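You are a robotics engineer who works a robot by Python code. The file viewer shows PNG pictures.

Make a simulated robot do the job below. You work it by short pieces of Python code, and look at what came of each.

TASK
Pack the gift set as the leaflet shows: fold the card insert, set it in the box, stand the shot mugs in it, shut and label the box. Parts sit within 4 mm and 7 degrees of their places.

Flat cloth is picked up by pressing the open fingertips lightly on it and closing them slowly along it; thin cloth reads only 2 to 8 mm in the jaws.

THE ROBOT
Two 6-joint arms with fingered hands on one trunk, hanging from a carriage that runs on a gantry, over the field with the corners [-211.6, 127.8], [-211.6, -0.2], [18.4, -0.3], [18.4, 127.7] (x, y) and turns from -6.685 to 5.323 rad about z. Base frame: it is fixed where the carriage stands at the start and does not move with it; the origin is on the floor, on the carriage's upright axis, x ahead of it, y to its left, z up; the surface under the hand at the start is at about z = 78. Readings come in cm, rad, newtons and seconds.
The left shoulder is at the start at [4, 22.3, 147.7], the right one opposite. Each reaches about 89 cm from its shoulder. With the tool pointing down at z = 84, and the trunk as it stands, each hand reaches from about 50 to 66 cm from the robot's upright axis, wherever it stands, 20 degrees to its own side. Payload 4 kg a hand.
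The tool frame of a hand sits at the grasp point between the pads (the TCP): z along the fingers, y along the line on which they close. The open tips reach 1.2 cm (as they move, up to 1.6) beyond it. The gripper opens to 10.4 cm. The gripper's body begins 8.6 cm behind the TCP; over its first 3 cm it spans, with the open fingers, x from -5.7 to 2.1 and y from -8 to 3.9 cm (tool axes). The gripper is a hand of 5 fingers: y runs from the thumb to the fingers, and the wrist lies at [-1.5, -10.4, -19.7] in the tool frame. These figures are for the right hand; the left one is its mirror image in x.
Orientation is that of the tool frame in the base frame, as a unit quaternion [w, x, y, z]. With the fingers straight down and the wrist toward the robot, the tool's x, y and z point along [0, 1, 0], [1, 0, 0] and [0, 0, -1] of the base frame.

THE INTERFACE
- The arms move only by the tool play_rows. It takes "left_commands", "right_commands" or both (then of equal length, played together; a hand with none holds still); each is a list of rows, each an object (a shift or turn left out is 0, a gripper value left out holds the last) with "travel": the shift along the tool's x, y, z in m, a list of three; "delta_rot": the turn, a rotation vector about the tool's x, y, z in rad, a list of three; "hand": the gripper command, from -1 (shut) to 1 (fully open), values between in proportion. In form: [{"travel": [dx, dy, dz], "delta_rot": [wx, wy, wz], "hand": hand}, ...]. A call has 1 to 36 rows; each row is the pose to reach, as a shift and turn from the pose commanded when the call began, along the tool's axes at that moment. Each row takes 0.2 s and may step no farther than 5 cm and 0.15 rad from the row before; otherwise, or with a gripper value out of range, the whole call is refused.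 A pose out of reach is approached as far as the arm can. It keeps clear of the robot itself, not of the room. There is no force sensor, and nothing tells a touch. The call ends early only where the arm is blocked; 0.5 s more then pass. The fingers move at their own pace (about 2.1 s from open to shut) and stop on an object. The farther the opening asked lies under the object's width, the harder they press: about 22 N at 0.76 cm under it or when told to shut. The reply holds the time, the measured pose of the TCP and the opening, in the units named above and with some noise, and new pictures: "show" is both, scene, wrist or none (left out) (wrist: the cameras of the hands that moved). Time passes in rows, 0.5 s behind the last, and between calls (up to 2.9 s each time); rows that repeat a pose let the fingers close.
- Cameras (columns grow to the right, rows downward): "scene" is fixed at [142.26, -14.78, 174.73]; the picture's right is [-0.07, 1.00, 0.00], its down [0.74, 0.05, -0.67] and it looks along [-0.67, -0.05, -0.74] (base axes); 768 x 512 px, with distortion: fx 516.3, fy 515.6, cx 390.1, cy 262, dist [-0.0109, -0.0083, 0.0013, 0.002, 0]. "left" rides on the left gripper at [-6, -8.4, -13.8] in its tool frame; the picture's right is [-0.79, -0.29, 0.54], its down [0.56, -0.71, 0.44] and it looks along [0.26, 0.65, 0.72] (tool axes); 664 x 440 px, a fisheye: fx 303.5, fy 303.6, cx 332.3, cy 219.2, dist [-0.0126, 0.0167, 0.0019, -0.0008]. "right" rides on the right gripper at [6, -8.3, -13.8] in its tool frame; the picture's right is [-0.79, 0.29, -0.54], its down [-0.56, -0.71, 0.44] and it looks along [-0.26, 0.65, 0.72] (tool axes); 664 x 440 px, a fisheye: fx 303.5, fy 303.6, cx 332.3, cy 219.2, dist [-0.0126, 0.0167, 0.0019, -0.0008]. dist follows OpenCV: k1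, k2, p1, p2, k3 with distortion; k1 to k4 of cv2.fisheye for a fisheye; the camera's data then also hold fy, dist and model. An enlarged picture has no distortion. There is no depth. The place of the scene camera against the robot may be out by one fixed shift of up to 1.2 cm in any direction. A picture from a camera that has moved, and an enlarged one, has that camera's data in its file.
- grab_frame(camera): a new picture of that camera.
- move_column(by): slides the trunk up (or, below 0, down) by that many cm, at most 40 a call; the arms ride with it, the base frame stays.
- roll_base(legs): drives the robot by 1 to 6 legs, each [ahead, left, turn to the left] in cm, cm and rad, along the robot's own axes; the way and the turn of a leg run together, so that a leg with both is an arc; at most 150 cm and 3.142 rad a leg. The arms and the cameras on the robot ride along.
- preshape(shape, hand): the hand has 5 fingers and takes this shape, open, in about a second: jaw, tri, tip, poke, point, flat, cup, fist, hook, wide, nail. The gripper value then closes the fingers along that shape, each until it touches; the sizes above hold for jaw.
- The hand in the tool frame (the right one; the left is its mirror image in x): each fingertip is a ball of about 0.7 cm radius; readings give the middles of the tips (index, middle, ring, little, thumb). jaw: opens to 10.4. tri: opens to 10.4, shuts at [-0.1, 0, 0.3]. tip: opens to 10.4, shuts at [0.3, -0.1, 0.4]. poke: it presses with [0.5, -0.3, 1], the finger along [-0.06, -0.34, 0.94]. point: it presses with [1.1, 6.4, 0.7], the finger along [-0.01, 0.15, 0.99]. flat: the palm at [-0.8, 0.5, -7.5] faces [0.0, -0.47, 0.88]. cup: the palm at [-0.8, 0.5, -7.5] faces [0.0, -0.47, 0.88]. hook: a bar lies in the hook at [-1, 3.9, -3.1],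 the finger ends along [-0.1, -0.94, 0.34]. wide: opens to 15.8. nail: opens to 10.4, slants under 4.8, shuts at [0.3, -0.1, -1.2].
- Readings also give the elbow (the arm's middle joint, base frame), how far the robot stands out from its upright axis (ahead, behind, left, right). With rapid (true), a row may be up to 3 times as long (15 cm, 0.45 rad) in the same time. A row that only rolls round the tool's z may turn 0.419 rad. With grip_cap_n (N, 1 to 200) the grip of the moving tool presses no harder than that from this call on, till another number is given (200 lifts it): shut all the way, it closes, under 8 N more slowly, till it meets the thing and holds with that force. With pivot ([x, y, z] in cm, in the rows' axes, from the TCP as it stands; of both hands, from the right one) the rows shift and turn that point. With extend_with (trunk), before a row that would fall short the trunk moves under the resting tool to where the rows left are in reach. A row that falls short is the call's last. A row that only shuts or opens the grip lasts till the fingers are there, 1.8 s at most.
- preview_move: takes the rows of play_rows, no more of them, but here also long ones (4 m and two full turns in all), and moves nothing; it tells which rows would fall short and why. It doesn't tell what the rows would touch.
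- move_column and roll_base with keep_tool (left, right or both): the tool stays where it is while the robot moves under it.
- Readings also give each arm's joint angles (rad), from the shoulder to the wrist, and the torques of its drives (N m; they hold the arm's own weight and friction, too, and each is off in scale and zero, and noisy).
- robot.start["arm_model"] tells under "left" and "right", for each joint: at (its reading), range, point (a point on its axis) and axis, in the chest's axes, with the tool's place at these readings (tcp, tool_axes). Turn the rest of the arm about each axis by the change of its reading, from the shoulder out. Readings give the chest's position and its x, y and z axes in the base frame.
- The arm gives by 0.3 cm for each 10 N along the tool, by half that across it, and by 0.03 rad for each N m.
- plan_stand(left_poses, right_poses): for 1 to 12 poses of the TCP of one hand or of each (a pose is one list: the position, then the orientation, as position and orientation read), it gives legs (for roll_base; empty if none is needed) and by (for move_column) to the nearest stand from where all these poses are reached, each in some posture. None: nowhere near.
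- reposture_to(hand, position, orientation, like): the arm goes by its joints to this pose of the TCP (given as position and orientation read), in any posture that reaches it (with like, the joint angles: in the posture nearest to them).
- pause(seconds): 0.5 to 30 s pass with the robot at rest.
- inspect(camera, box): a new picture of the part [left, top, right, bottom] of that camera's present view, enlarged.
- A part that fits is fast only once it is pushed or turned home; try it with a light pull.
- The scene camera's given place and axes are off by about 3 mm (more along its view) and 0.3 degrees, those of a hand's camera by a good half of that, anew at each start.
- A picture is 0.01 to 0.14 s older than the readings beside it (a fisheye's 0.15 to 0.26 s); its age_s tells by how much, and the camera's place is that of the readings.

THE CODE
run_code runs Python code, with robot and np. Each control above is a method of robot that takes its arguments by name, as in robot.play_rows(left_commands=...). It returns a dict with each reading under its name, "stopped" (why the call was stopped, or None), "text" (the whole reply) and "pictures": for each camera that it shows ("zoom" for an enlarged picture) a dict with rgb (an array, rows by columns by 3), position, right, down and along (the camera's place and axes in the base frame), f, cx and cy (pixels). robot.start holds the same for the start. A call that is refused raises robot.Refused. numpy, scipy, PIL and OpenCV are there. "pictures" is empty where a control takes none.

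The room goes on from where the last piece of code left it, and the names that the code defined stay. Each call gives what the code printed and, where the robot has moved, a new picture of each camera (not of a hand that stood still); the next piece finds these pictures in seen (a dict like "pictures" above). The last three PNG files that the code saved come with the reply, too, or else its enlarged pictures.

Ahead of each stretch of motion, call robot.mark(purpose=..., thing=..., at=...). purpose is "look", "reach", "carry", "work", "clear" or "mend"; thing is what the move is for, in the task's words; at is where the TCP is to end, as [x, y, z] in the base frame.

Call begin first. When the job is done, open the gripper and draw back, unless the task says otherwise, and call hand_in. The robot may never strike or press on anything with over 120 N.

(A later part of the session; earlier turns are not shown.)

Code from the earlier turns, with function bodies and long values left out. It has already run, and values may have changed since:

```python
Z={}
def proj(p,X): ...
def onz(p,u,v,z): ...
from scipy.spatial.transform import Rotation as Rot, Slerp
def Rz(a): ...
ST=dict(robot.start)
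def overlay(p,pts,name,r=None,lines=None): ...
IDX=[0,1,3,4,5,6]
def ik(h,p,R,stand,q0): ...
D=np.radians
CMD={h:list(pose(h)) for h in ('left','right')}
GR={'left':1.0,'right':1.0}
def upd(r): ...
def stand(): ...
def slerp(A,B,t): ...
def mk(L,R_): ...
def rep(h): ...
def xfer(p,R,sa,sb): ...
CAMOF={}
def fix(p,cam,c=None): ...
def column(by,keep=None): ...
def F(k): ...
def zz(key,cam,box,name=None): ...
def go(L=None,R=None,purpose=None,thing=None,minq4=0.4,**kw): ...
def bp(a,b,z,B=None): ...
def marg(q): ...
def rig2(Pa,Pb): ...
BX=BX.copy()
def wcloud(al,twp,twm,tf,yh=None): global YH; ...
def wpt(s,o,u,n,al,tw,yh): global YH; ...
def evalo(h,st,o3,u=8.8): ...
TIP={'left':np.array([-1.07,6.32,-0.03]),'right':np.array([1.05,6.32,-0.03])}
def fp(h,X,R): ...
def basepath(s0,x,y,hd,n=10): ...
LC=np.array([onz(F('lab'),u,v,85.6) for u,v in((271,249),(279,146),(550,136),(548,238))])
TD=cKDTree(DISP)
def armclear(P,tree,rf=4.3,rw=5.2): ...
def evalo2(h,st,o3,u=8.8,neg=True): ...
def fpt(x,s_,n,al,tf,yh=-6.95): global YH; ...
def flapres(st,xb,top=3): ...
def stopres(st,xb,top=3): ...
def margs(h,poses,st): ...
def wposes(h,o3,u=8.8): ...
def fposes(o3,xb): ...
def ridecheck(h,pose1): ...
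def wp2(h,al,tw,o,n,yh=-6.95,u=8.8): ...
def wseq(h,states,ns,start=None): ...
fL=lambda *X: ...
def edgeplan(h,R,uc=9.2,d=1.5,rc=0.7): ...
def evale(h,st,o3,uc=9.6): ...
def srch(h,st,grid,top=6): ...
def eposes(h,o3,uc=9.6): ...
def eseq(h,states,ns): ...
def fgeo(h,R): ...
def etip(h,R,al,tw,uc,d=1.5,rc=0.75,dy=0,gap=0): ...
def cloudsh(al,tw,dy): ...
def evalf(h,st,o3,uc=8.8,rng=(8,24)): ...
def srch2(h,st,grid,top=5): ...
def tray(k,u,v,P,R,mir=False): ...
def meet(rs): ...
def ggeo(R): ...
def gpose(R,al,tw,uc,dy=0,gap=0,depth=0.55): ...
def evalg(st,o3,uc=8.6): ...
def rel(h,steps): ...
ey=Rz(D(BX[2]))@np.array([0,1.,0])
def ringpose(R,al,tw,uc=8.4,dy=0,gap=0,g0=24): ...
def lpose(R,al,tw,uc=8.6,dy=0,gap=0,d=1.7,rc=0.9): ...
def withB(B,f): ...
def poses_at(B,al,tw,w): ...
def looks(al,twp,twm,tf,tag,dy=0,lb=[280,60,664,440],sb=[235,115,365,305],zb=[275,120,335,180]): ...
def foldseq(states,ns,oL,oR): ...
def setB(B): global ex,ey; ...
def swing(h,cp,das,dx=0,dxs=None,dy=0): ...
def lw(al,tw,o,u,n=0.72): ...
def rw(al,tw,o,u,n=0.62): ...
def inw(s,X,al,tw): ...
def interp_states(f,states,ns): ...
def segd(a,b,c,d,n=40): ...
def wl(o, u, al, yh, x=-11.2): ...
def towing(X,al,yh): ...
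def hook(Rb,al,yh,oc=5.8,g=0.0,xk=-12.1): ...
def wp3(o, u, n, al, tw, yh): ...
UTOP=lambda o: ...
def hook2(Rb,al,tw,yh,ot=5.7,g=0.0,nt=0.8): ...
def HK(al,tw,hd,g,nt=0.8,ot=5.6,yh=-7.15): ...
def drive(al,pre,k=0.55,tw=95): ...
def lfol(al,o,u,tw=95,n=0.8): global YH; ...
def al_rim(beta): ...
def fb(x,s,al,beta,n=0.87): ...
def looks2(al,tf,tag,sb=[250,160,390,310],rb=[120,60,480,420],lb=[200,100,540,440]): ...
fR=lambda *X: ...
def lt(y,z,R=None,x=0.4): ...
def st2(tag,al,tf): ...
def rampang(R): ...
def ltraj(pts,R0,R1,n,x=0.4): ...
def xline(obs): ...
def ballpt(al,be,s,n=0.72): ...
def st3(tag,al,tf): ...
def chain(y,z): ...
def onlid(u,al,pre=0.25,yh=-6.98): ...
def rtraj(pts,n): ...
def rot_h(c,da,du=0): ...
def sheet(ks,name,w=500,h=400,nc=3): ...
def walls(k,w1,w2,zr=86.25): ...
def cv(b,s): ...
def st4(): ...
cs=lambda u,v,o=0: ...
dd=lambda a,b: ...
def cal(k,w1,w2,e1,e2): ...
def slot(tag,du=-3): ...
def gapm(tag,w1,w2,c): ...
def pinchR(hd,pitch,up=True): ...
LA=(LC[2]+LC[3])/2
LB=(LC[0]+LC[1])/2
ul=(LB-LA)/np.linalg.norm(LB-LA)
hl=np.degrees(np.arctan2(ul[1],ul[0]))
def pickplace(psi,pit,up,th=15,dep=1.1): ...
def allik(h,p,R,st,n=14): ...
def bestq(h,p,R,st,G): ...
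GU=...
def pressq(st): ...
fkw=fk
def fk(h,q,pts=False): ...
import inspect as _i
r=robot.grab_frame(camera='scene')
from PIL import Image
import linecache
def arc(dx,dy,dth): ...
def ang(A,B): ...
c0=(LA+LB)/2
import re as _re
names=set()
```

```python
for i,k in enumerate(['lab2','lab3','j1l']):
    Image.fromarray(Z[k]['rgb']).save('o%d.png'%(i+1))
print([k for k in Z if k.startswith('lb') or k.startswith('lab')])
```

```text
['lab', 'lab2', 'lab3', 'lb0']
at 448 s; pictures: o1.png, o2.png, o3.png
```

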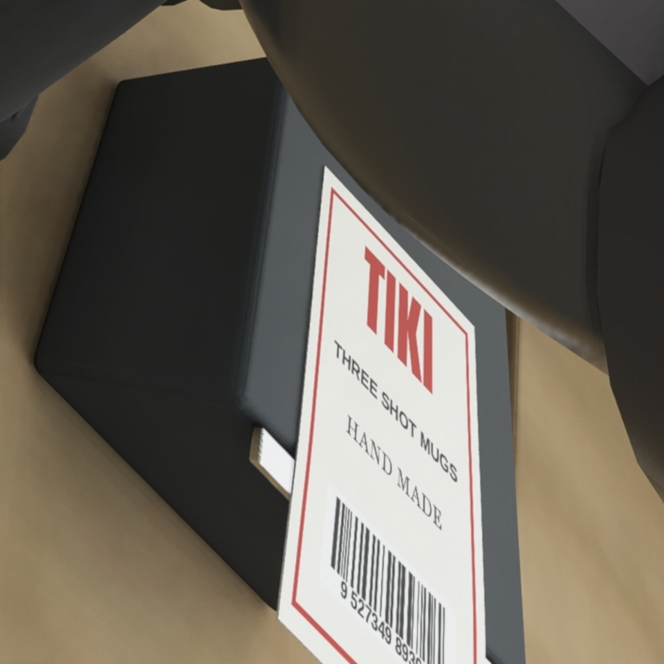

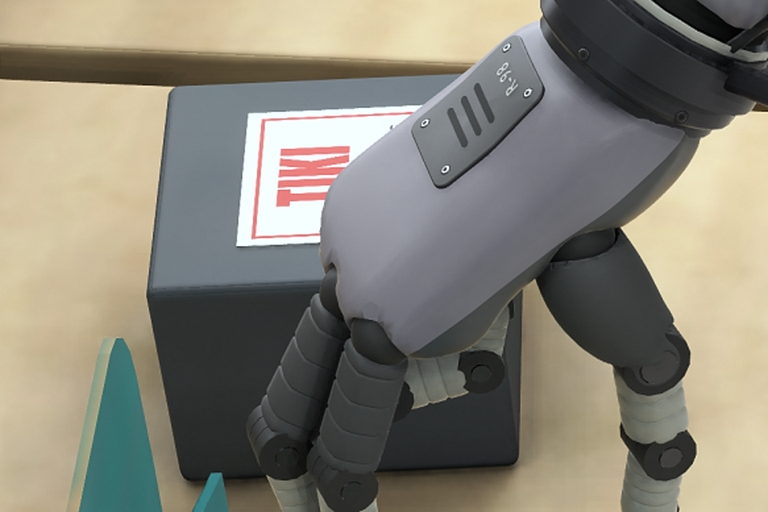

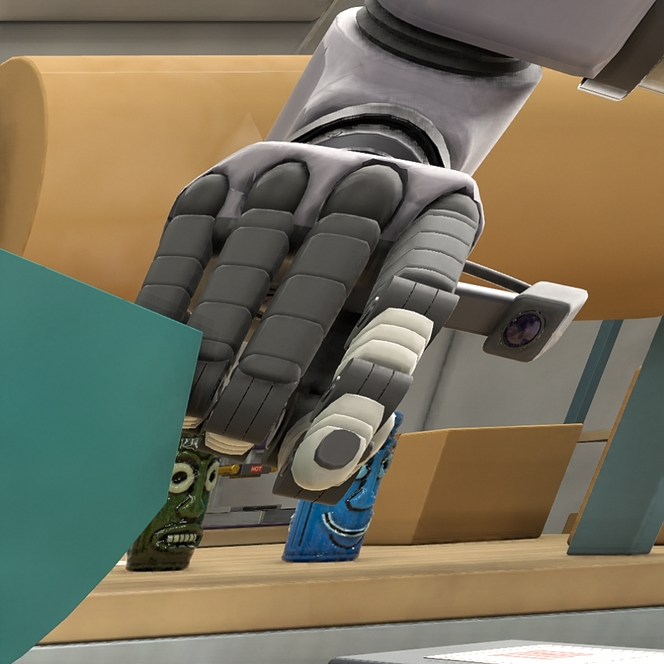

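```python
G1=[GU['left'][1],[.2,.5,0,1.8,-2.0,1.4,-1.2],[.6,.2,0,1.2,-2.6,1.0,-.6]]
res=[]
for psi in (-32,-20):
  (pk,Rk),(pp_,Rp)=pickplace(psi,5,True,th=15,dep=1.0)
  pre=pk-ul*8+np.array([0,0,1.0])
  out=pk-ul*9+np.array([0,0,6.0])
  for x in (-18,-14,-10,-6,-2,2):
    for y in (1,4,8,12):
      for hd in (-70,-80,-90,-100,-110):
        st=(x,y,D(hd),135.0);ms=[]
        for p in (pk,pre,out):
            m,q,P=bestq('left',p,Rk,st,G1[:1]);ms.append(m)
            if m<0: break
        if min(ms)>0: res.append((round(min(ms),2),psi,x,y,hd,np.round(ms,2),q.round(2)))
res.sort(key=lambda r:-r[0])
for psi in(-32,-20):
    for r_ in [r_ for r_ in res if r_[1]==psi][:14]: print(r_)
    for x in(-10,-6,-2,2):
        print(' x',x,[r_ for r_ in res if r_[1]==psi and r_[2]==x][:1])
S_=dict(F('boxs'))
sc=fix(robot.grab_frame(camera='scene')['pictures']['scene'],'scene')
for nm,(u,v) in dict(tiki1=(272,65),tiki2=(335,45),can=(335,68)).items(): print(nm,onz(sc,u,v,79))
```

```text
(np.float64(0.49), -32, -18, 1, -80, array([0.54, 0.56, 0.49]), array([-0.4 ,  0.42,  0.  ,  1.96, -2.31,  0.8 , -0.62]))
(np.float64(0.47), -32, -18, 4, -80, array([0.52, 0.53, 0.47]), array([-0.3 ,  0.37,  0.  ,  1.91, -2.33,  0.86, -0.64]))
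(np.float64(0.47), -32, -18, 12, -90, array([0.59, 0.54, 0.47]), array([-0.23,  0.5 ,  0.  ,  1.81, -2.33,  0.77, -0.44]))
(np.float64(0.46), -32, -18, 8, -90, array([0.59, 0.55, 0.46]), array([-0.35,  0.57,  0.  ,  1.9 , -2.34,  0.7 , -0.37]))
(np.float64(0.45), -32, -18, 1, -70, array([0.45, 0.49, 0.45]), array([-0.26,  0.19,  0.  ,  1.89, -2.35,  1.01, -0.87]))
(np.float64(0.44), -32, -18, 4, -90, array([0.6 , 0.55, 0.44]), array([-0.48,  0.63,  0.  ,  1.99, -2.36,  0.62, -0.29]))
(np.float64(0.44), -32, -18, 8, -80, array([0.5 , 0.5 , 0.44]), array([-0.19,  0.31,  0.  ,  1.82, -2.36,  0.91, -0.67]))
(np.float64(0.42), -32, -18, 12, -80, array([0.49, 0.47, 0.42]), array([-0.07,  0.26,  0.  ,  1.71, -2.38,  0.95, -0.7 ]))
(np.float64(0.41), -32, -18, 4, -70, array([0.43, 0.46, 0.41]), array([-0.18,  0.14,  0.  ,  1.82, -2.39,  1.04, -0.88]))
(np.float64(0.39), -32, -18, 1, -90, array([0.61, 0.56, 0.39]), array([-0.58,  0.69,  0.  ,  2.05, -2.41,  0.55, -0.21]))
(np.float64(0.38), -32, -18, 12, -100, array([0.68, 0.53, 0.38]), array([-0.44,  0.8 ,  0.  ,  1.9 , -2.42,  0.54,  0.  ]))
(np.float64(0.37), -32, -14, 1, -80, array([0.42, 0.44, 0.37]), array([-0.41,  0.27,  0.  ,  2.01, -2.43,  0.86, -0.65]))
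(np.float64(0.36), -32, -18, 8, -70, array([0.41, 0.41, 0.36]), array([-0.07,  0.09,  0.  ,  1.72, -2.44,  1.06, -0.89]))
(np.float64(0.35), -32, -14, 4, -80, array([0.4 , 0.41, 0.35]), array([-0.32,  0.23,  0.  ,  1.95, -2.45,  0.91, -0.66]))
 x -10 [(np.float64(0.26), -32, -10, 1, -80, array([0.31, 0.33, 0.26]), array([-0.43,  0.1 ,  0.  ,  2.04, -2.54,  0.91, -0.71]))]
 x -6 [(np.float64(0.12), -32, -6, 1, -90, array([0.21, 0.2 , 0.12]), array([-0.54,  0.12,  0.  ,  2.13, -2.68,  0.81, -0.5 ]))]
 x -2 [(np.float64(0.05), -32, -2, 1, -90, array([0.11, 0.12, 0.05]), array([-0.56, -0.09,  0.  ,  2.12, -2.75,  0.83, -0.65]))]
 x 2 []
(np.float64(0.22), -20, -18, 1, -70, array([0.24, 0.28, 0.22]), array([-0.32,  0.09,  0.  ,  1.97, -2.58,  0.94, -0.66]))
(np.float64(0.19), -20, -18, 1, -80, array([0.26, 0.26, 0.19]), array([-0.43,  0.32,  0.  ,  2.06, -2.61,  0.8 , -0.33]))
(np.float64(0.19), -20, -18, 4, -70, array([0.22, 0.24, 0.19]), array([-0.24,  0.05,  0.  ,  1.91, -2.61,  0.96, -0.67]))
(np.float64(0.18), -20, -18, 4, -80, array([0.25, 0.24, 0.18]), array([-0.34,  0.27,  0.  ,  2.  , -2.62,  0.84, -0.36]))
(np.float64(0.17), -20, -18, 8, -80, array([0.23, 0.22, 0.17]), array([-0.23,  0.22,  0.  ,  1.91, -2.63,  0.89, -0.4 ]))
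(np.float64(0.15), -20, -18, 8, -70, array([0.19, 0.2 , 0.15]), array([-0.13, -0.  ,  0.  ,  1.81, -2.65,  0.98, -0.68]))
(np.float64(0.15), -20, -18, 12, -80, array([0.22, 0.2 , 0.15]), array([-0.11,  0.17,  0.  ,  1.81, -2.65,  0.91, -0.43]))
(np.float64(0.13), -20, -18, 12, -90, array([0.25, 0.18, 0.13]), array([-0.24,  0.42,  0.  ,  1.92, -2.67,  0.81, -0.09]))
(np.float64(0.11), -20, -18, 8, -90, array([0.24, 0.16, 0.11]), array([-0.36,  0.47,  0.  ,  2.01, -2.69,  0.77, -0.01]))
(np.float64(0.11), -20, -18, 12, -70, array([0.18, 0.17, 0.11]), array([-0.02, -0.04,  0.  ,  1.7 , -2.69,  0.98, -0.69]))
(np.float64(0.11), -20, -14, 1, -70, array([0.11, 0.17, 0.12]), array([-0.37, -0.06,  0.  ,  2.  , -2.68,  0.95, -0.74]))
(np.float64(0.1), -20, -14, 1, -80, array([0.15, 0.16, 0.1 ]), array([-0.45,  0.14,  0.  ,  2.09, -2.7 ,  0.84, -0.42]))
(np.float64(0.08), -20, -14, 4, -80, array([0.13, 0.14, 0.08]), array([-0.37,  0.11,  0.  ,  2.03, -2.72,  0.88, -0.43]))
(np.float64(0.06), -20, -18, 4, -90, array([0.23, 0.13, 0.06]), array([-0.48,  0.53,  0.  ,  2.1 , -2.74,  0.72,  0.08]))
 x -10 [(np.float64(0.02), -20, -10, 1, -80, array([0.05, 0.07, 0.02]), array([-0.49, -0.05,  0.  ,  2.1 , -2.78,  0.85, -0.55]))]
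 x -6 []
 x -2 []
 x 2 []
tiki1 [-40.59963471 -71.94519491  79.        ]
tiki2 [-58.78145607 -50.4807233   79.        ]
can [-40.13954609 -47.82766924  79.        ]
at 448 s; pictures: none, as the robot has not moved
```

```python
P1=(-17,6,D(-82),135.0);P2=(18,1,D(-57),135.0);S0=stand();S0u=(S0[0],S0[1],S0[2],135.0)
(pk,Rk),(pp_,Rp)=pickplace(-32,5,True,th=15,dep=1.0)
print(pk,pp_)
for nm,p,R,st in(('pick',pk,Rk,P1),('place',pp_,Rp,P2)):
    print(nm,allik('left',p,R,st,30))
pre=pk-ul*9+np.array([0,0,11.0])
m,qpre,P=bestq('left',pre,Rk,P1,G1);print(m,qpre.round(2))
pre0,Rpre0=xfer(pre,Rk,P1,S0u);print(pre0)
q0=np.array(ST['left_joint angles'])
HP=np.array([[-1.1,6.3,0],[5.8,4,-6],[5.8,-4,-12],[-2.4,4,-6],[-2,-5,-10],[-6,-8.4,-13.8],[1.5,-10.4,-19.7]])
for t in np.linspace(0,1,13):
    q=q0*(1-t)+qpre*t;p,R=fkw('left',q,S0u);W=p+HP@R.T
    print(round(t,2),p.round(1),'tip',W[0].round(1),'minz',W[:,2].min().round(1),'miny',W[:,1].min().round(1))
```

```text
[  8.0381717  -45.05680258  85.63050451] [ 56.45943199 -35.93799869  89.15369599]
pick [(np.float64(0.5), array([-0.02,  0.22,  0.  ,  1.44, -2.3 ,  0.78, -0.88]), np.float64(101.0)), (np.float64(0.33), array([-0.03, -0.05,  0.  ,  1.7 ,  0.45, -0.98,  2.45]), np.float64(101.0))]
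place [(np.float64(0.46), array([ 0.2 ,  0.21,  0.  ,  1.44, -2.34,  1.43, -1.03]), np.float64(103.0)), (np.float64(0.32), array([ 0.18, -0.05,  0.  ,  1.71,  0.53, -1.63,  2.27]), np.float64(102.0))]
0.4068456280554962 [-0.25  0.43  0.    2.04 -2.39  0.97 -0.43]
[ 60.65568575 -19.81972836  96.63050451]
0.0 [ 56.  -30.6  92.5] tip [ 55.4 -32.9  98.5] minz 90.1 miny -32.9
0.08 [ 60.9 -28.4  85.8] tip [ 59.6 -32.4  90.6] minz 88.3 miny -32.4
0.17 [ 67.9 -24.7  82.3] tip [ 66.2 -29.8  85.8] minz 85.8 miny -29.8
0.25 [ 75.4 -20.5  83.1] tip [ 73.7 -26.2  85.4] minz 85.4 miny -26.2
0.33 [ 81.5 -16.9  87.9] tip [ 79.9 -23.   89.1] minz 88.7 miny -23.0
0.42 [ 84.8 -14.9  95.4] tip [ 83.3 -21.1  95.8] minz 92.1 miny -21.1
0.5 [ 84.5 -14.9 103.6] tip [ 82.8 -21.  103.2] minz 96.5 miny -21.0
0.58 [ 80.8 -16.5 110.4] tip [ 78.8 -22.4 108.9] minz 101.1 miny -22.4
0.67 [ 74.7 -19.1 114. ] tip [ 72.5 -24.4 111.2] minz 104.8 miny -24.4
0.75 [ 68.  -21.7 113.6] tip [ 66.  -26.  109.4] minz 106.7 miny -26.0
0.83 [ 62.6 -23.1 109.6] tip [ 61.2 -26.1 104.1] minz 102.9 miny -26.1
0.92 [ 59.9 -22.6 103.2] tip [ 59.6 -23.8  97. ] minz 97.0 miny -23.8
1.0 [ 60.7 -19.8  96.6] tip [ 61.7 -19.1  90.4] minz 90.4 miny -19.1
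at 448 s; pictures: none, as the robot has not moved
```

```python
def rollpath(p0,R0,p1,R1,sgn,n=30,via=None):
    # swing of z axis + twist about z, twist direction by sgn
    z0,z1=R0[:,2],R1[:,2];a=np.cross(z0,z1);an=np.arctan2(np.linalg.norm(a),z0@z1);a=a/np.linalg.norm(a)
    Rs=Rot.from_rotvec(a*an).as_matrix()@R0;tw=Rot.from_matrix(Rs.T@R1).as_rotvec()[2]
    if np.sign(tw)!=sgn: tw+=sgn*2*np.pi
    out=[]
    for t in np.linspace(0,1,n+1)[1:]:
        p=p0*(1-t)+p1*t if via is None else (1-t)**2*p0+2*t*(1-t)*via+t*t*p1
        out.append((p,Rot.from_rotvec(a*an*t).as_matrix()@R0@Rz(tw*t)))
    return out,tw
pL,RL=CMD['left'][0]+[0,0,135-S0[3]],CMD['left'][1]
for sgn in(1,-1):
  for via in (None,np.array([68,-14,92.]),np.array([66,-12,100.])):
    seq,tw=rollpath(pL,RL,pre0,Rpre0,sgn,via=via);q=q0.copy();print('sgn',sgn,round(tw,2),via)
    o=[]
    for i,(p,R) in enumerate(seq):
        q,e,P=ik('left',p,R,S0u,q)
        if i%4==1: o.append((i,round(e,1),round(marg(q),2),q[IDX].round(2).tolist()))
    for x in o: print('  ',x)
```

```text
sgn 1 3.22 None
   (1, 0.0, np.float64(0.67), [0.06, 0.18, 1.43, 2.13, -1.07, -1.87])
   (5, 0.0, np.float64(0.69), [0.11, 0.23, 1.41, 2.08, -1.26, -2.18])
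   (9, 0.0, np.float64(0.51), [0.11, 0.27, 1.5, 1.95, -1.37, -2.44])
   (13, 0.0, np.float64(0.3), [0.08, 0.3, 1.67, 1.76, -1.41, -2.65])
   (17, 0.0, np.float64(0.11), [0.02, 0.31, 1.87, 1.5, -1.41, -2.84])
   (21, 1.3, np.float64(-0.03), [-0.07, 0.26, 2.06, 1.17, -1.42, -2.98])
   (25, 7.1, np.float64(-0.03), [-0.16, 0.11, 2.2, 0.76, -1.42, -2.98])
   (29, 15.7, np.float64(-0.07), [-0.28, -0.13, 2.27, 0.35, -1.29, -2.98])
sgn 1 3.22 [ 68. -14.  92.]
   (1, 0.0, np.float64(0.62), [0.06, 0.22, 1.41, 2.18, -1.09, -1.89])
   (5, 0.0, np.float64(0.61), [0.11, 0.33, 1.34, 2.19, -1.32, -2.23])
   (9, 0.0, np.float64(0.42), [0.12, 0.41, 1.39, 2.1, -1.43, -2.53])
   (13, 0.0, np.float64(0.17), [0.07, 0.48, 1.55, 1.95, -1.44, -2.78])
   (17, 0.0, np.float64(-0.02), [-0.01, 0.52, 1.78, 1.73, -1.35, -2.97])
   (21, 2.4, np.float64(-0.03), [-0.12, 0.49, 2.01, 1.38, -1.27, -2.98])
   (25, 6.3, np.float64(-0.03), [-0.2, 0.29, 2.19, 0.89, -1.3, -2.98])
   (29, 15.7, np.float64(-0.07), [-0.28, -0.13, 2.27, 0.35, -1.29, -2.98])
sgn 1 3.22 [ 66. -12. 100.]
   (1, 0.0, np.float64(0.63), [0.03, 0.23, 1.47, 2.17, -1.07, -1.85])
   (5, 0.0, np.float64(0.59), [0.05, 0.36, 1.49, 2.21, -1.25, -2.16])
   (9, 0.0, np.float64(0.51), [0.05, 0.47, 1.57, 2.15, -1.35, -2.44])
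   (13, 0.0, np.float64(0.27), [0.01, 0.56, 1.73, 2.02, -1.35, -2.68])
   (17, 0.0, np.float64(0.08), [-0.06, 0.62, 1.92, 1.79, -1.28, -2.87])
   (21, 0.5, np.float64(-0.03), [-0.15, 0.57, 2.12, 1.42, -1.24, -2.98])
   (25, 5.2, np.float64(-0.03), [-0.21, 0.31, 2.26, 0.9, -1.32, -2.98])
   (29, 15.7, np.float64(-0.07), [-0.28, -0.13, 2.27, 0.35, -1.29, -2.98])
sgn -1 -3.06 None
   (1, 0.0, np.float64(0.68), [-0.05, 0.14, 1.57, 2.12, -0.79, -1.55])
   (5, 0.0, np.float64(0.7), [-0.19, 0.08, 1.75, 2.02, -0.48, -1.18])
   (9, 0.0, np.float64(-0.02), [-0.3, -0.12, 1.93, 1.29, -0.31, -0.32])
   (13, 0.0, np.float64(-0.87), [-0.34, -0.33, 1.99, 0.5, -0.35, 0.58])
   (17, 1.2, np.float64(-1.09), [-0.34, -0.38, 2.04, 0.08, -0.54, 1.22])
   (21, 1.1, np.float64(-1.08), [-0.31, -0.38, 2.12, -0.01, -0.84, 1.67])
   (25, 0.0, np.float64(-0.8), [-0.27, -0.31, 2.2, 0.09, -1.13, 2.09])
   (29, 0.0, np.float64(0.05), [-0.26, -0.1, 2.26, 0.36, -1.3, 2.56])
sgn -1 -3.06 [ 68. -14.  92.]
   (1, 0.0, np.float64(0.61), [-0.06, 0.19, 1.55, 2.19, -0.81, -1.57])
   (5, 0.0, np.float64(0.5), [-0.2, 0.24, 1.69, 2.3, -0.5, -1.32])
   (9, 0.0, np.float64(0.54), [-0.32, 0.16, 1.91, 1.69, -0.21, -0.47])
   (13, 0.0, np.float64(0.18), [-0.37, -0.06, 1.97, 0.54, -0.26, 0.79])
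   (17, 0.0, np.float64(-0.09), [-0.37, -0.13, 2.03, 0.14, -0.49, 1.46])
   (21, 0.0, np.float64(-0.17), [-0.35, -0.15, 2.13, 0.1, -0.81, 1.85])
   (25, 0.0, np.float64(-0.11), [-0.3, -0.14, 2.21, 0.18, -1.1, 2.2])
   (29, 0.0, np.float64(0.05), [-0.26, -0.1, 2.26, 0.36, -1.3, 2.56])
sgn -1 -3.06 [ 66. -12. 100.]
   (1, 0.0, np.float64(0.64), [-0.08, 0.19, 1.6, 2.16, -0.78, -1.53])
   (5, 0.0, np.float64(0.62), [-0.25, 0.24, 1.83, 2.18, -0.43, -1.18])
   (9, 0.0, np.float64(0.4), [-0.38, 0.08, 2.05, 1.24, -0.24, -0.08])
   (13, 0.0, np.float64(0.04), [-0.41, -0.1, 2.11, 0.43, -0.36, 0.88])
   (17, 0.0, np.float64(-0.23), [-0.41, -0.16, 2.18, 0.13, -0.61, 1.45])
   (21, 0.0, np.float64(-0.3), [-0.37, -0.18, 2.25, 0.08, -0.91, 1.84])
   (25, 0.0, np.float64(-0.18), [-0.31, -0.16, 2.28, 0.17, -1.16, 2.2])
   (29, 0.0, np.float64(0.05), [-0.26, -0.1, 2.26, 0.36, -1.3, 2.56])
at 448 s; pictures: none, as the robot has not moved
```

```python
G0=[[0,0,0,1.7,.45,-1.1,2.4]]
def feas(poses,st,G=G0):
    ms=[];qs=[]
    for p,R in poses:
        m,q,P=bestq('left',p,R,st,G)
        if q is None: return -9,None
        ms.append(m);qs.append(q)
    return min(ms),qs[int(np.argmin(ms))]
(pk,Rk),(pp_,Rp)=pickplace(-32,5,True,th=15,dep=1.0)
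(_,_),(pp0,Rp0)=pickplace(-32,5,True,th=0,dep=1.0)
for cz in (131,135,139):
    res=[]
    for x in (-22,-18,-14):
        for y in (4,8,12,16):
            for hd in (-80,-88,-96,-104):
                m,q=feas([(pk,Rk),(pk-ul*8+[0,0,1],Rk),(pk-ul*9+[0,0,6],Rk)],(x,y,D(hd),cz))
                if m>0: res.append((round(m,2),x,y,hd,q[IDX].round(2).tolist()))
    res.sort(key=lambda r:-r[0]);print('cz',cz)
    for r_ in res[:5]: print('  pick',r_)
    res=[]
    for x in (14,18):
        for y in (0.5,4):
            for hd in (-55,-60,-65,-70):
                st=(x,y,D(hd),cz);m,q=feas([(pp_,Rp),(pp_+ey*8+[0,0,1],Rp),(pp_+[0,0,4],Rp)],st)
                if m>0: res.append((round(m,2),x,y,hd,q[IDX].round(2).tolist(),pressq(st)))
    res.sort(key=lambda r:-r[0])
    for r_ in res[:6]: print('  place',r_)
```

```text
cz 131
  pick (np.float64(0.37), -22, 16, -80, [0.06, 0.02, 1.91, 0.46, -1.26, 2.58])
  pick (np.float64(0.35), -22, 12, -80, [-0.05, 0.05, 2.03, 0.49, -1.26, 2.6])
  pick (np.float64(0.3), -22, 8, -80, [-0.17, 0.09, 2.15, 0.51, -1.24, 2.62])
  pick (np.float64(0.22), -18, 16, -88, [-0.06, 0.06, 2.03, 0.4, -1.19, 2.73])
  pick (np.float64(0.21), -18, 12, -88, [-0.18, 0.08, 2.14, 0.41, -1.18, 2.74])
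  place (np.float64(0.29), 14, 0.5, -65, [0.13, 0.33, 1.98, 0.87, -1.66, 2.6], (np.float64(0.07), 0, 30, 15))
  place (np.float64(0.25), 14, 4, -65, [0.23, 0.23, 1.87, 0.78, -1.7, 2.55], (-9,))
  place (np.float64(0.24), 14, 4, -70, [-0.18, 0.62, 2.11, 1.02, -1.34, 2.71], (-9,))
  place (np.float64(0.24), 18, 4, -70, [-0.19, 0.46, 2.19, 0.88, -1.44, 2.71], (-9,))
  place (np.float64(0.22), 18, 0.5, -65, [0.09, 0.19, 2.06, 0.74, -1.73, 2.6], (np.float64(0.06), 0, 30, 15))
  place (np.float64(0.2), 18, 4, -65, [0.19, 0.11, 1.95, 0.66, -1.75, 2.55], (np.float64(0.07), 0, 30, 15))
cz 135
  pick (np.float64(0.43), -22, 16, -80, [0.05, 0.02, 1.81, 0.48, -1.15, 2.52])
  pick (np.float64(0.41), -22, 12, -80, [-0.07, 0.05, 1.93, 0.5, -1.15, 2.54])
  pick (np.float64(0.4), -22, 8, -80, [-0.19, 0.08, 2.04, 0.53, -1.13, 2.55])
  pick (np.float64(0.32), -22, 4, -80, [-0.31, 0.13, 2.13, 0.55, -1.09, 2.57])
  pick (np.float64(0.28), -18, 16, -88, [-0.08, 0.06, 1.93, 0.42, -1.08, 2.67])
  place (np.float64(0.36), 14, 0.5, -65, [0.1, 0.29, 1.89, 0.82, -1.59, 2.51], (-9,))
  place (np.float64(0.35), 14, 4, -70, [-0.18, 0.53, 2.01, 0.96, -1.32, 2.6], (-9,))
  place (np.float64(0.35), 18, 4, -70, [-0.2, 0.39, 2.08, 0.84, -1.39, 2.6], (np.float64(-0.28), -10, 25, 10))
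  place (np.float64(0.34), 14, 4, -65, [0.2, 0.21, 1.78, 0.75, -1.61, 2.47], (np.float64(-0.1), -10, 25, 10))
  place (np.float64(0.32), 14, 0.5, -70, [-0.31, 0.65, 2.08, 1.03, -1.19, 2.63], (-9,))
  place (np.float64(0.31), 18, 0.5, -65, [0.06, 0.17, 1.96, 0.71, -1.64, 2.51], (np.float64(0.04), 0, 30, 15))
cz 139
  pick (np.float64(0.49), -22, 16, -80, [0.04, 0.02, 1.69, 0.52, -1.04, 2.46])
  pick (np.float64(0.48), -22, 12, -80, [-0.07, 0.04, 1.81, 0.53, -1.04, 2.47])
  pick (np.float64(0.47), -22, 8, -80, [-0.19, 0.07, 1.92, 0.56, -1.03, 2.48])
  pick (np.float64(0.44), -22, 4, -80, [-0.31, 0.11, 2.01, 0.58, -1.0, 2.49])
  pick (np.float64(0.34), -18, 4, -88, [-0.44, 0.09, 2.09, 0.47, -0.89, 2.61])
  place (np.float64(0.46), 14, 4, -70, [-0.17, 0.45, 1.89, 0.93, -1.28, 2.49], (-9,))
  place (np.float64(0.45), 18, 4, -70, [0.05, 0.22, 1.83, 0.72, -1.48, 2.5], (-9,))
  place (np.float64(0.44), 14, 0.5, -65, [0.09, 0.26, 1.78, 0.79, -1.51, 2.42], (np.float64(-0.18), -10, 25, 10))
  place (np.float64(0.43), 14, 0.5, -70, [-0.02, 0.4, 1.85, 0.89, -1.4, 2.52], (-9,))
  place (np.float64(0.43), 14, 4, -65, [0.19, 0.19, 1.67, 0.73, -1.52, 2.39], (np.float64(-0.32), -20, 35, 0))
  place (np.float64(0.41), 18, 0.5, -65, [0.04, 0.15, 1.86, 0.69, -1.54, 2.43], (np.float64(-0.31), -10, 25, 10))
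at 448 s; pictures: none, as the robot has not moved
```

```python
robot.mark(purpose='clear',thing='box lid',at=np.round(CMD['right'][0]+[0,0,11.5],1).tolist())
r=column(11.5)
zz('c0s','scene',[255,190,375,310],'o1.png');zz('c0r','right',[120,60,480,420],'o2.png');zz('c0l','left',[200,100,540,440],'o3.png')
```

```text
stand [ 18.08   3.01  -0.87 134.9 ] None
left pos [ 56.32 -30.63  92.5 ] err [ 0.   -0.18 -0.01] rot err [ 0.001  0.001 -0.003] gap 0.0 
   q [0.026, 0.141, 0.0, 1.473, 2.084, -0.958, -1.67] tau [8.86, 1.69, -0.37, 7.02, 1.18, -0.27, -0.01] elb [43.86, 14.84, 100.79]
right pos [ 50.14 -39.17  96.29] err [-0.11 -0.09 -0.  ] rot err [-0.001 -0.     0.002] gap 9.61 
   q [0.466, -0.171, 0.0, 1.527, 0.756, -1.702, -0.665] tau [16.63, -3.4, -0.04, 7.67, 0.49, 0.29, 0.14] elb [19.73, -24.42, 105.87]
at 450 s; pictures: scene, right, left, o1.png, o2.png, o3.png
```

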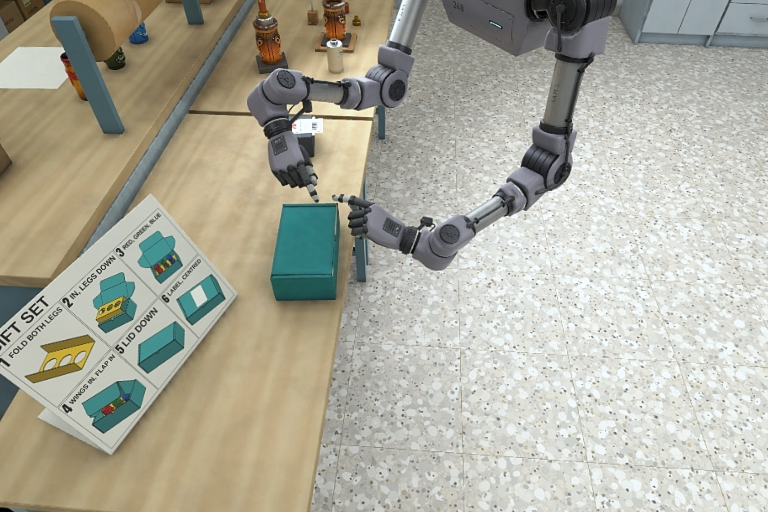

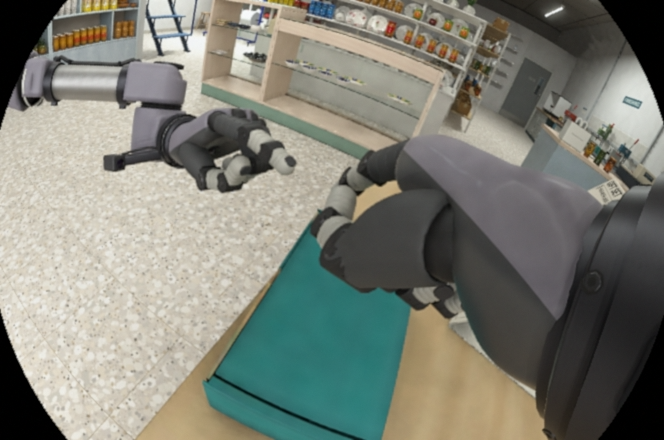

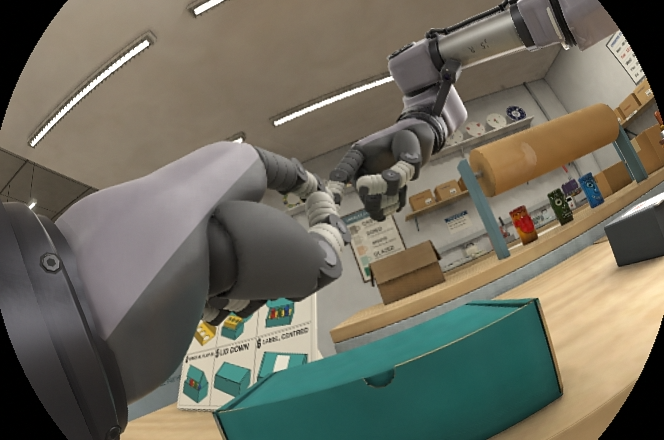

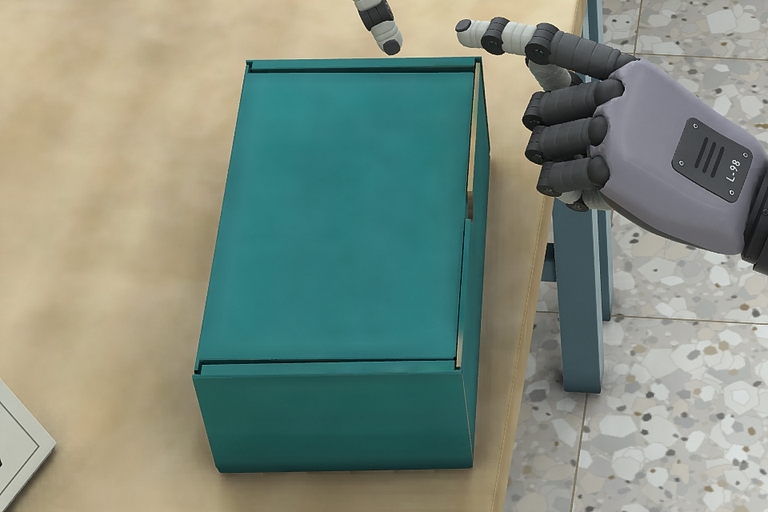

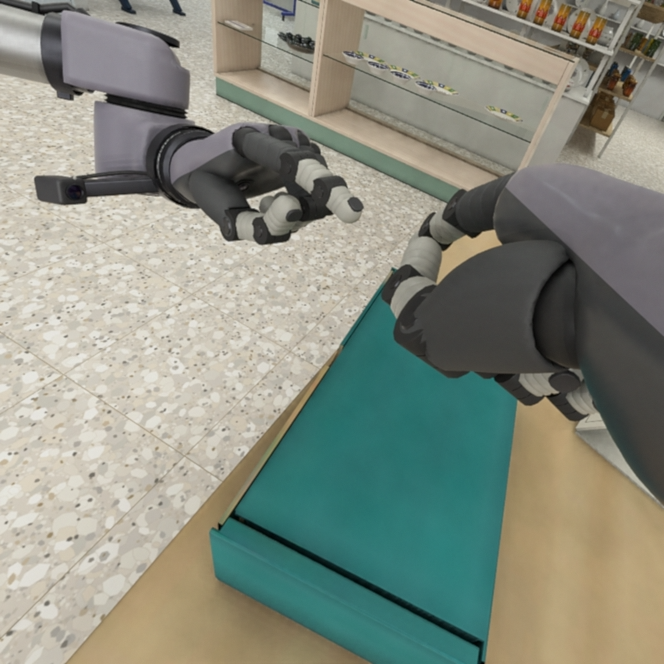

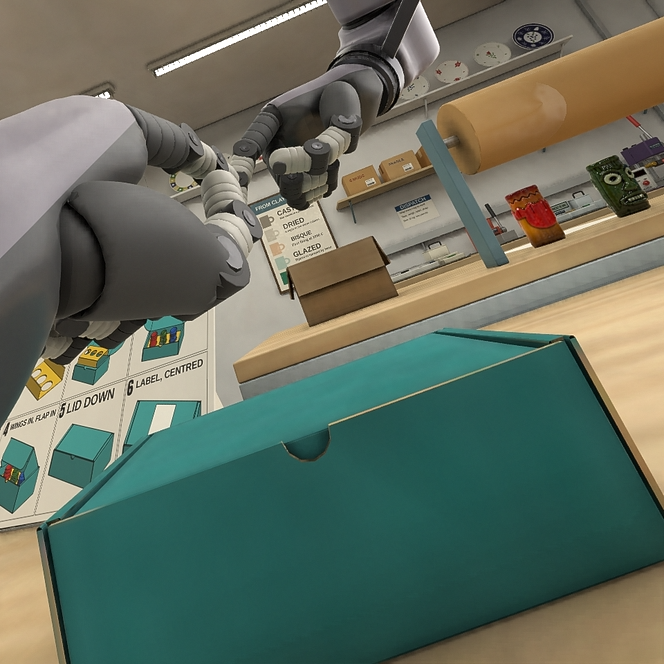

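```python
def outline(B=None,zt=86.3):
    B=BX if B is None else B
    T=[bp(a*12.35,b*7.05,zt,B) for a,b in((1,1),(1,-1),(-1,-1),(-1,1),(1,1))]
    Bo=[bp(a*12.35,b*7.05,78.1,B) for a,b in((1,1),(1,-1),(-1,-1),(-1,1),(1,1))]
    return [T,Bo,[bp(0,7.05,zt,B),bp(0,7.05,83,B)]]
zz('c1s','scene',[260,195,380,305]);zz('c1r','right',[180,220,440,440]);zz('c1l','left',[200,270,580,440])
for i,k in enumerate(['c1s','c1r','c1l']): overlay(F(k),[],'o%d.png'%(i+1),lines=outline());print(Z[k]['rgb'].shape)
```

```text
(512, 768, 3)
(664, 664, 3)
(664, 664, 3)
at 450 s; pictures: o1.png, o2.png, o3.png
```

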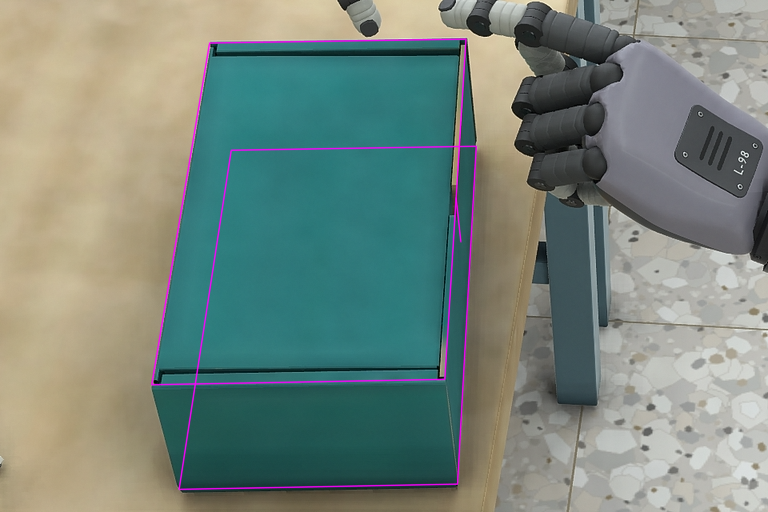

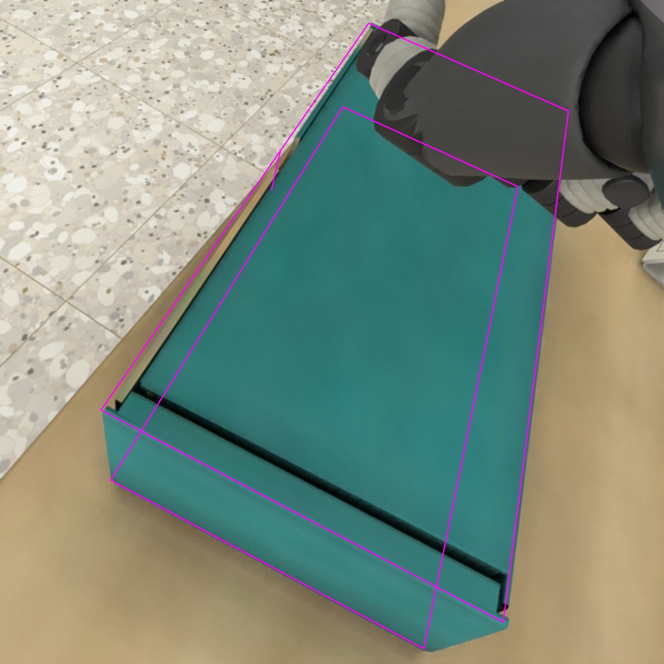

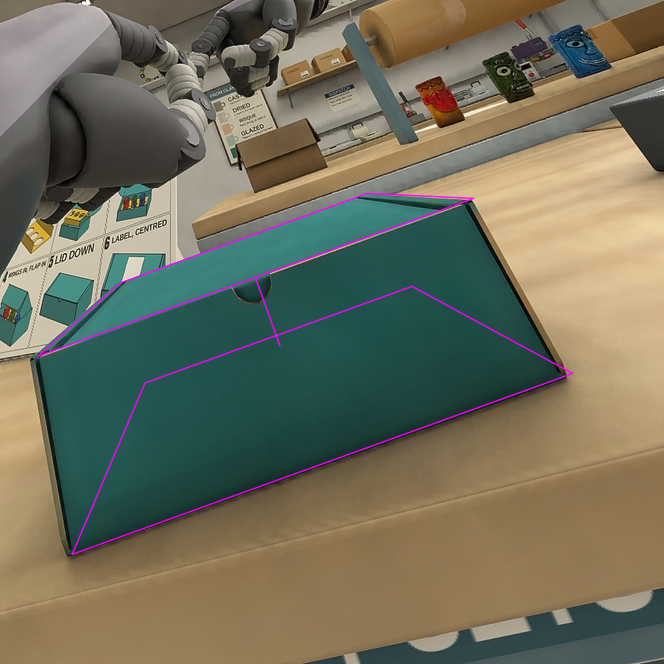

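```python
S0=stand();q0=np.array(ST['left_joint angles'])
P1=(-17,6,D(-82),S0[3]);P2=(18,1,D(-57),S0[3])
pre=pk-ul*9+np.array([0,0,10.0])
m,qpre,P=bestq('left',pre,Rk,P1,G1);pre0,Rpre0=xfer(pre,Rk,P1,S0)
def showp(qa,qb,n=8):
    pa=fkw('left',qa,S0)[0];pb=fkw('left',qb,S0)[0]
    for t in np.linspace(0,1,n+1):
        q=qa*(1-t)+qb*t;p,R=fkw('left',q,S0);W=p+HP@R.T;u=(pb-pa)/np.linalg.norm(pb-pa);s=np.clip((p-pa)@u,0,np.linalg.norm(pb-pa))
        print(round(t,2),p.round(1),'off',np.linalg.norm(p-pa-s*u).round(1),'tip',W[0].round(1),'minz',W[:,2].min().round(1),'miny',W[:,1].min().round(1),'m',round(marg(q),2))
for qm in (np.array([-0.15,0.35,0,1.85,0.75,-0.5,-1.3]),np.array([-0.2,0.35,0,1.95,0.2,-0.5,-1.0])):
    print(qm);showp(q0,qm,5);print();showp(qm,qpre)
```

```text
[-0.15  0.35  0.    1.85  0.75 -0.5  -1.3 ]
0.0 [ 56.1 -30.7  92.5] off 0.0 tip [ 55.5 -33.   98.4] minz 90.0 miny -33.0 m 0.72
0.2 [ 59.1 -28.4  88. ] off 4.1 tip [ 57.7 -31.8  93.2] minz 89.4 miny -31.8 m 0.9
0.4 [ 63.5 -25.3  85.2] off 6.4 tip [ 61.5 -29.7  89.3] minz 88.6 miny -29.7 m 0.83
0.6 [ 68.7 -21.8  84.5] off 6.5 tip [ 66.3 -26.9  87.5] minz 87.5 miny -26.9 m 0.75
0.8 [ 73.8 -18.5  86.1] off 4.3 tip [ 71.3 -24.1  88.1] minz 88.1 miny -24.1 m 0.68
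1.0 [ 78.3 -15.6  90. ] off 0.0 tip [ 75.8 -21.5  91. ] minz 91.0 miny -21.5 m 0.6

0.0 [ 78.3 -15.6  90. ] off 0.0 tip [ 75.8 -21.5  91. ] minz 91.0 miny -21.5 m 0.6
0.12 [ 83.1 -13.4  96.4] off 8.3 tip [ 81.1 -19.5  96.5] minz 94.7 miny -19.5 m 0.58
0.25 [ 84.1 -12.9 104.3] off 15.7 tip [ 82.2 -19.  103.6] minz 98.5 miny -19.0 m 0.56
0.38 [ 81.2 -14.3 111.3] off 21.3 tip [ 79.3 -20.2 109.8] minz 102.6 miny -20.2 m 0.54
0.5 [ 75.4 -17.  115.3] off 23.3 tip [ 73.5 -22.5 112.7] minz 106.1 miny -22.5 m 0.52
0.62 [ 68.6 -20.1 115.1] off 21.0 tip [ 66.9 -24.7 111.1] minz 108.2 miny -24.7 m 0.5
0.75 [ 62.9 -22.3 110.7] off 15.4 tip [ 61.7 -25.5 105.3] minz 103.9 miny -25.5 m 0.48
0.88 [ 60.  -22.5 103.5] off 8.3 tip [ 59.8 -23.9  97.3] minz 97.3 miny -23.9 m 0.46
1.0 [ 60.7 -19.9  95.6] off 0.0 tip [ 61.7 -19.2  89.4] minz 89.4 miny -19.2 m 0.41
[-0.2   0.35  0.    1.95  0.2  -0.5  -1.  ]
0.0 [ 56.1 -30.7  92.5] off 0.0 tip [ 55.5 -33.   98.4] minz 90.0 miny -33.0 m 0.72
0.2 [ 59.4 -27.5  86.5] off 6.4 tip [ 57.8 -31.3  91.4] minz 89.1 miny -31.3 m 0.88
0.4 [ 65.  -23.2  83.4] off 10.2 tip [ 62.8 -28.1  86.8] minz 86.8 miny -28.1 m 0.79
0.6 [ 71.5 -18.5  84. ] off 10.4 tip [ 69.3 -24.2  85.9] minz 85.9 miny -24.2 m 0.69
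0.8 [ 77.5 -14.4  88.3] off 6.8 tip [ 75.4 -20.5  88.9] minz 88.9 miny -20.5 m 0.6
1.0 [ 81.4 -11.5  95.6] off 0.0 tip [ 79.7 -17.7  95.3] minz 95.3 miny -17.7 m 0.5

0.0 [ 81.4 -11.5  95.6] off 0.0 tip [ 79.7 -17.7  95.3] minz 95.3 miny -17.7 m 0.5
0.12 [ 83.1 -11.3 102.8] off 7.4 tip [ 81.7 -17.5 102. ] minz 99.2 miny -17.5 m 0.49
0.25 [ 81.8 -12.5 109.6] off 14.0 tip [ 80.3 -18.6 108.2] minz 102.5 miny -18.6 m 0.48
0.38 [ 77.8 -14.9 114.4] off 18.8 tip [ 76.2 -20.7 112.2] minz 105.5 miny -20.7 m 0.48
0.5 [ 72.3 -17.9 116.1] off 20.6 tip [ 70.6 -23.1 112.8] minz 107.7 miny -23.1 m 0.47
0.62 [ 66.7 -20.7 114.4] off 19.0 tip [ 65.2 -25.  109.9] minz 107.4 miny -25.0 m 0.46
0.75 [ 62.3 -22.4 109.6] off 14.2 tip [ 61.4 -25.4 104. ] minz 102.9 miny -25.4 m 0.45
0.88 [ 60.1 -22.3 102.8] off 7.6 tip [ 60.1 -23.5  96.5] minz 96.5 miny -23.5 m 0.44
1.0 [ 60.7 -19.9  95.6] off 0.0 tip [ 61.7 -19.2  89.4] minz 89.4 miny -19.2 m 0.41
at 450 s; pictures: none, as the robot has not moved
```

```python
qm=np.array([-0.25,0.38,0,1.9,-0.1,-0.55,-0.85])
pm,Rm=fkw('left',qm,S0);print(pm)
N=22;seqL=[];q=q0.copy()
w=np.ones(N);w[0]=w[-1]=.35;w[1]=w[-2]=.75;ts=np.cumsum(w)/w.sum()
pf0,Rf0=fkw('left',q0,S0);dp=CMD['left'][0]-pf0;dR=CMD['left'][1]@Rf0.T
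for t in ts:
    p,R=fkw('left',q0*(1-t)+qm*t,S0);pl=CMD['left'][0]*(1-t)+pm*t
    p=0.35*(p+dp*(1-t))+0.65*pl+np.array([0,2.5,0])*np.sin(np.pi*t);R=slerp(dR,np.eye(3),t)@R
    seqL.append((p,R,GR['left']));q,e,P=ik('left',p,R,S0,q);W=p+HP@R.T
    print(round(t,2),p.round(1),round(e,2),q[IDX].round(2),round(marg(q),2),'tip',W[0].round(1),'step',round(ang(R,seqL[-2][1] if len(seqL)>1 else CMD['left'][1]),3))
print(robot.preview_move(**mk(seqL,None))['text'][:300])
showp(qm,qpre)
```

```text
[83.15273722 -5.93877984 93.76869993]
0.02 [ 56.7 -29.9  92.3] 0.0 [ 0.01  0.16  1.51  2.05 -0.93 -1.64] 0.75 tip [ 56.  -32.4  98.1] step 0.036
0.05 [ 57.5 -28.8  91.7] 0.0 [-0.01  0.19  1.57  1.97 -0.91 -1.57] 0.83 tip [ 56.5 -31.6  97.4] step 0.076
0.1 [ 58.6 -27.3  91.1] 0.0 [-0.04  0.22  1.65  1.85 -0.87 -1.48] 0.8 tip [ 57.4 -30.6  96.4] step 0.1
0.15 [ 59.8 -25.7  90.4] 0.0 [-0.07  0.25  1.71  1.72 -0.85 -1.39] 0.74 tip [ 58.3 -29.5  95.4] step 0.099
0.2 [ 61.  -24.2  89.9] 0.0 [-0.09  0.28  1.77  1.6  -0.84 -1.3 ] 0.68 tip [ 59.4 -28.3  94.5] step 0.099
0.25 [ 62.4 -22.6  89.4] 0.0 [-0.11  0.31  1.82  1.48 -0.83 -1.22] 0.63 tip [ 60.5 -27.1  93.6] step 0.098
0.3 [ 63.8 -21.   89. ] 0.0 [-0.13  0.33  1.86  1.35 -0.83 -1.15] 0.59 tip [ 61.7 -25.9  92.7] step 0.097
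0.35 [ 65.2 -19.5  88.8] 0.0 [-0.15  0.35  1.9   1.24 -0.83 -1.09] 0.55 tip [ 63.1 -24.6  92. ] step 0.096
0.4 [ 66.6 -18.   88.6] 0.0 [-0.16  0.36  1.93  1.12 -0.83 -1.04] 0.52 tip [ 64.5 -23.4  91.3] step 0.096
0.45 [ 68.1 -16.6  88.5] 0.0 [-0.17  0.38  1.96  1.01 -0.83 -1.  ] 0.49 tip [ 65.9 -22.2  90.7] step 0.095
0.5 [ 69.6 -15.2  88.5] 0.0 [-0.19  0.38  1.97  0.9  -0.83 -0.96] 0.48 tip [ 67.4 -21.   90.3] step 0.094
0.55 [ 71.1 -13.9  88.6] 0.0 [-0.2   0.39  1.99  0.79 -0.84 -0.94] 0.46 tip [ 69.  -19.8  89.9] step 0.093
0.6 [ 72.6 -12.7  88.9] 0.0 [-0.21  0.39  2.    0.69 -0.83 -0.92] 0.45 tip [ 70.5 -18.7  89.7] step 0.093
0.65 [ 74.1 -11.6  89.2] 0.0 [-0.21  0.39  2.    0.59 -0.82 -0.91] 0.45 tip [ 72.1 -17.7  89.6] step 0.092
0.7 [ 75.5 -10.5  89.6] 0.0 [-0.22  0.39  2.    0.49 -0.81 -0.9 ] 0.45 tip [ 73.7 -16.7  89.7] step 0.092
0.75 [76.9 -9.6 90.1] 0.0 [-0.22  0.38  2.    0.39 -0.79 -0.9 ] 0.45 tip [ 75.2 -15.7  89.8] step 0.091
0.8 [78.3 -8.7 90.7] 0.0 [-0.23  0.38  1.99  0.3  -0.76 -0.9 ] 0.46 tip [ 76.7 -14.9  90.1] step 0.091
0.85 [79.6 -7.9 91.4] 0.0 [-0.23  0.38  1.98  0.21 -0.72 -0.9 ] 0.47 tip [ 78.2 -14.1  90.4] step 0.09
0.9 [80.8 -7.2 92.1] 0.0 [-0.24  0.38  1.96  0.11 -0.68 -0.9 ] 0.49 tip [ 79.6 -13.4  90.9] step 0.09
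0.95 [82.  -6.6 92.9] 0.0 [-0.24  0.38  1.93  0.02 -0.62 -0.88] 0.52 tip [ 80.9 -12.7  91.5] step 0.09
0.98 [82.8 -6.1 93.5] 0.0 [-0.25  0.38  1.91 -0.06 -0.57 -0.86] 0.54 tip [ 81.9 -12.3  91.9] step 0.067
1.0 [83.2 -5.9 93.8] 0.0 [-0.25  0.38  1.9  -0.1  -0.55 -0.85] 0.55 tip [ 82.3 -12.1  92.1] step 0.031
every row is in reach
left fingertips at the last pose, as now bent (base frame): [[82.4, -12.2, 92.1], [78.6, -5.5, 97.3], [78.8, -5.4, 99.0], [79.2, -5.4, 100.6], [79.9, -9.0, 93.1]]
0.0 [83.2 -5.9 93.8] off 0.0 tip [ 82.3 -12.1  92.1] minz 92.1 miny -12.1 m 0.55
0.12 [ 83.9  -8.  101.2] off 7.7 tip [ 83.1 -14.   99.4] minz 98.4 miny -14.0 m 0.54
0.25 [ 81.9 -10.9 107.6] off 14.0 tip [ 80.9 -16.8 105.4] minz 101.5 miny -16.8 m 0.52
0.38 [ 77.6 -14.3 111.9] off 18.0 tip [ 76.4 -19.9 109. ] minz 104.4 miny -19.9 m 0.51
0.5 [ 72.3 -17.8 113.4] off 19.0 tip [ 70.9 -22.7 109.5] minz 106.4 miny -22.7 m 0.49
0.62 [ 66.9 -20.6 111.8] off 16.9 tip [ 65.8 -24.5 106.9] minz 104.9 miny -24.5 m 0.48
0.75 [ 62.7 -22.1 107.6] off 12.4 tip [ 62.1 -24.8 101.8] minz 101.1 miny -24.8 m 0.46
0.88 [ 60.5 -22.  101.8] off 6.5 tip [ 60.7 -23.   95.5] minz 95.5 miny -23.0 m 0.45
1.0 [ 60.7 -19.9  95.6] off 0.0 tip [ 61.7 -19.2  89.4] minz 89.4 miny -19.2 m 0.41
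at 450 s; pictures: scene
```

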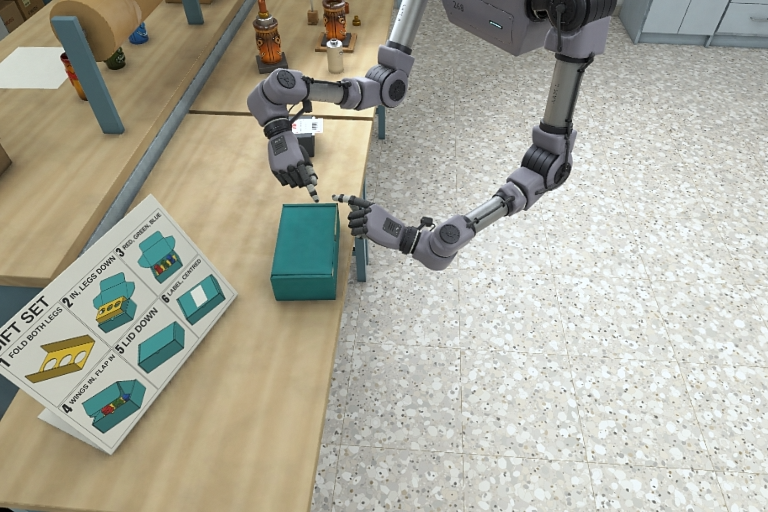

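```python
N=17;seqL=[]
w=np.ones(N);w[0]=w[-1]=.4;w[1]=w[-2]=.8;ts=np.cumsum(w)/w.sum()
for t in ts:
    p,R=fkw('left',q0*(1-t)+qm*t,S0);pl=CMD['left'][0]*(1-t)+pm*t
    p=0.35*(p+dp*(1-t))+0.65*pl+np.array([0,2.5,1.0])*np.sin(np.pi*t);R=slerp(dR,np.eye(3),t)@R
    seqL.append((p,R,GR['left']))
r=go(seqL,None,purpose='reach',thing='label')
if r is not None and not r['stopped']:
    qq=Rot.from_matrix(Rpre0).as_quat();qq=[float(qq[3]),float(qq[0]),float(qq[1]),float(qq[2])]
    robot.mark(purpose='reach',thing='label',at=np.round(pre0,1).tolist())
    try:
        r=upd(robot.reposture_to(hand='left',position=[float(x) for x in pre0],orientation=qq,like=[float(x) for x in qpre]))
        CMD['left']=[pre0.copy(),Rpre0.copy()];print(r['stopped'],r['text'][:300]);rep('left');rep('right');print(stand())
    except robot.Refused as e: print('REFUSED',e)
```

```text
left pos [83.29 -6.2  93.82] err [ 0.14 -0.26  0.05] rot err [-0.004  0.001 -0.005] gap 0.0 
   q [-0.239, 0.37, 0.0, 1.897, -0.084, -0.55, -0.876] tau [5.08, 6.42, -0.44, 7.09, -0.98, 0.88, 0.03] elb [44.58, 26.18, 103.12]
None time: 457.1
left_position: [60.64, -19.94, 95.75]
left_orientation: [0.051, -0.053, 0.736, -0.673]
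left_finger_gap: 9.6
left_shape: point
left_fingertips: [[-1.15, 6.28, -0.01], [1.03, -0.72, -5.7], [2.67, -1.02, -6.27], [4.24, -1.23, -6.7], [-1.76, 3.15, -2.72]]
left_joint angles: [-0.25, 0.408, 0.
left pos [ 60.64 -19.94  95.75] err [-0.05 -0.03  0.12] rot err [ 0.002 -0.003 -0.002] gap 9.6 
   q [-0.25, 0.408, 0.0, 2.012, -2.395, 0.96, -0.473] tau [4.88, 4.58, -0.41, 6.43, 1.15, -0.76, -0.07] elb [45.0, 27.23, 103.73]
right pos [ 50.24 -39.15  96.36] err [-0.01 -0.07  0.07] rot err [-0.001 -0.003  0.002] gap 9.61 
   q [0.468, -0.171, 0.0, 1.529, 0.756, -1.703, -0.663] tau [16.05, -3.09, 0.01, 7.45, 0.48, 0.37, 0.11] elb [19.73, -24.42, 105.87]
(18.09, 2.99, -0.867, 134.85)
at 457 s; pictures: scene, left
```

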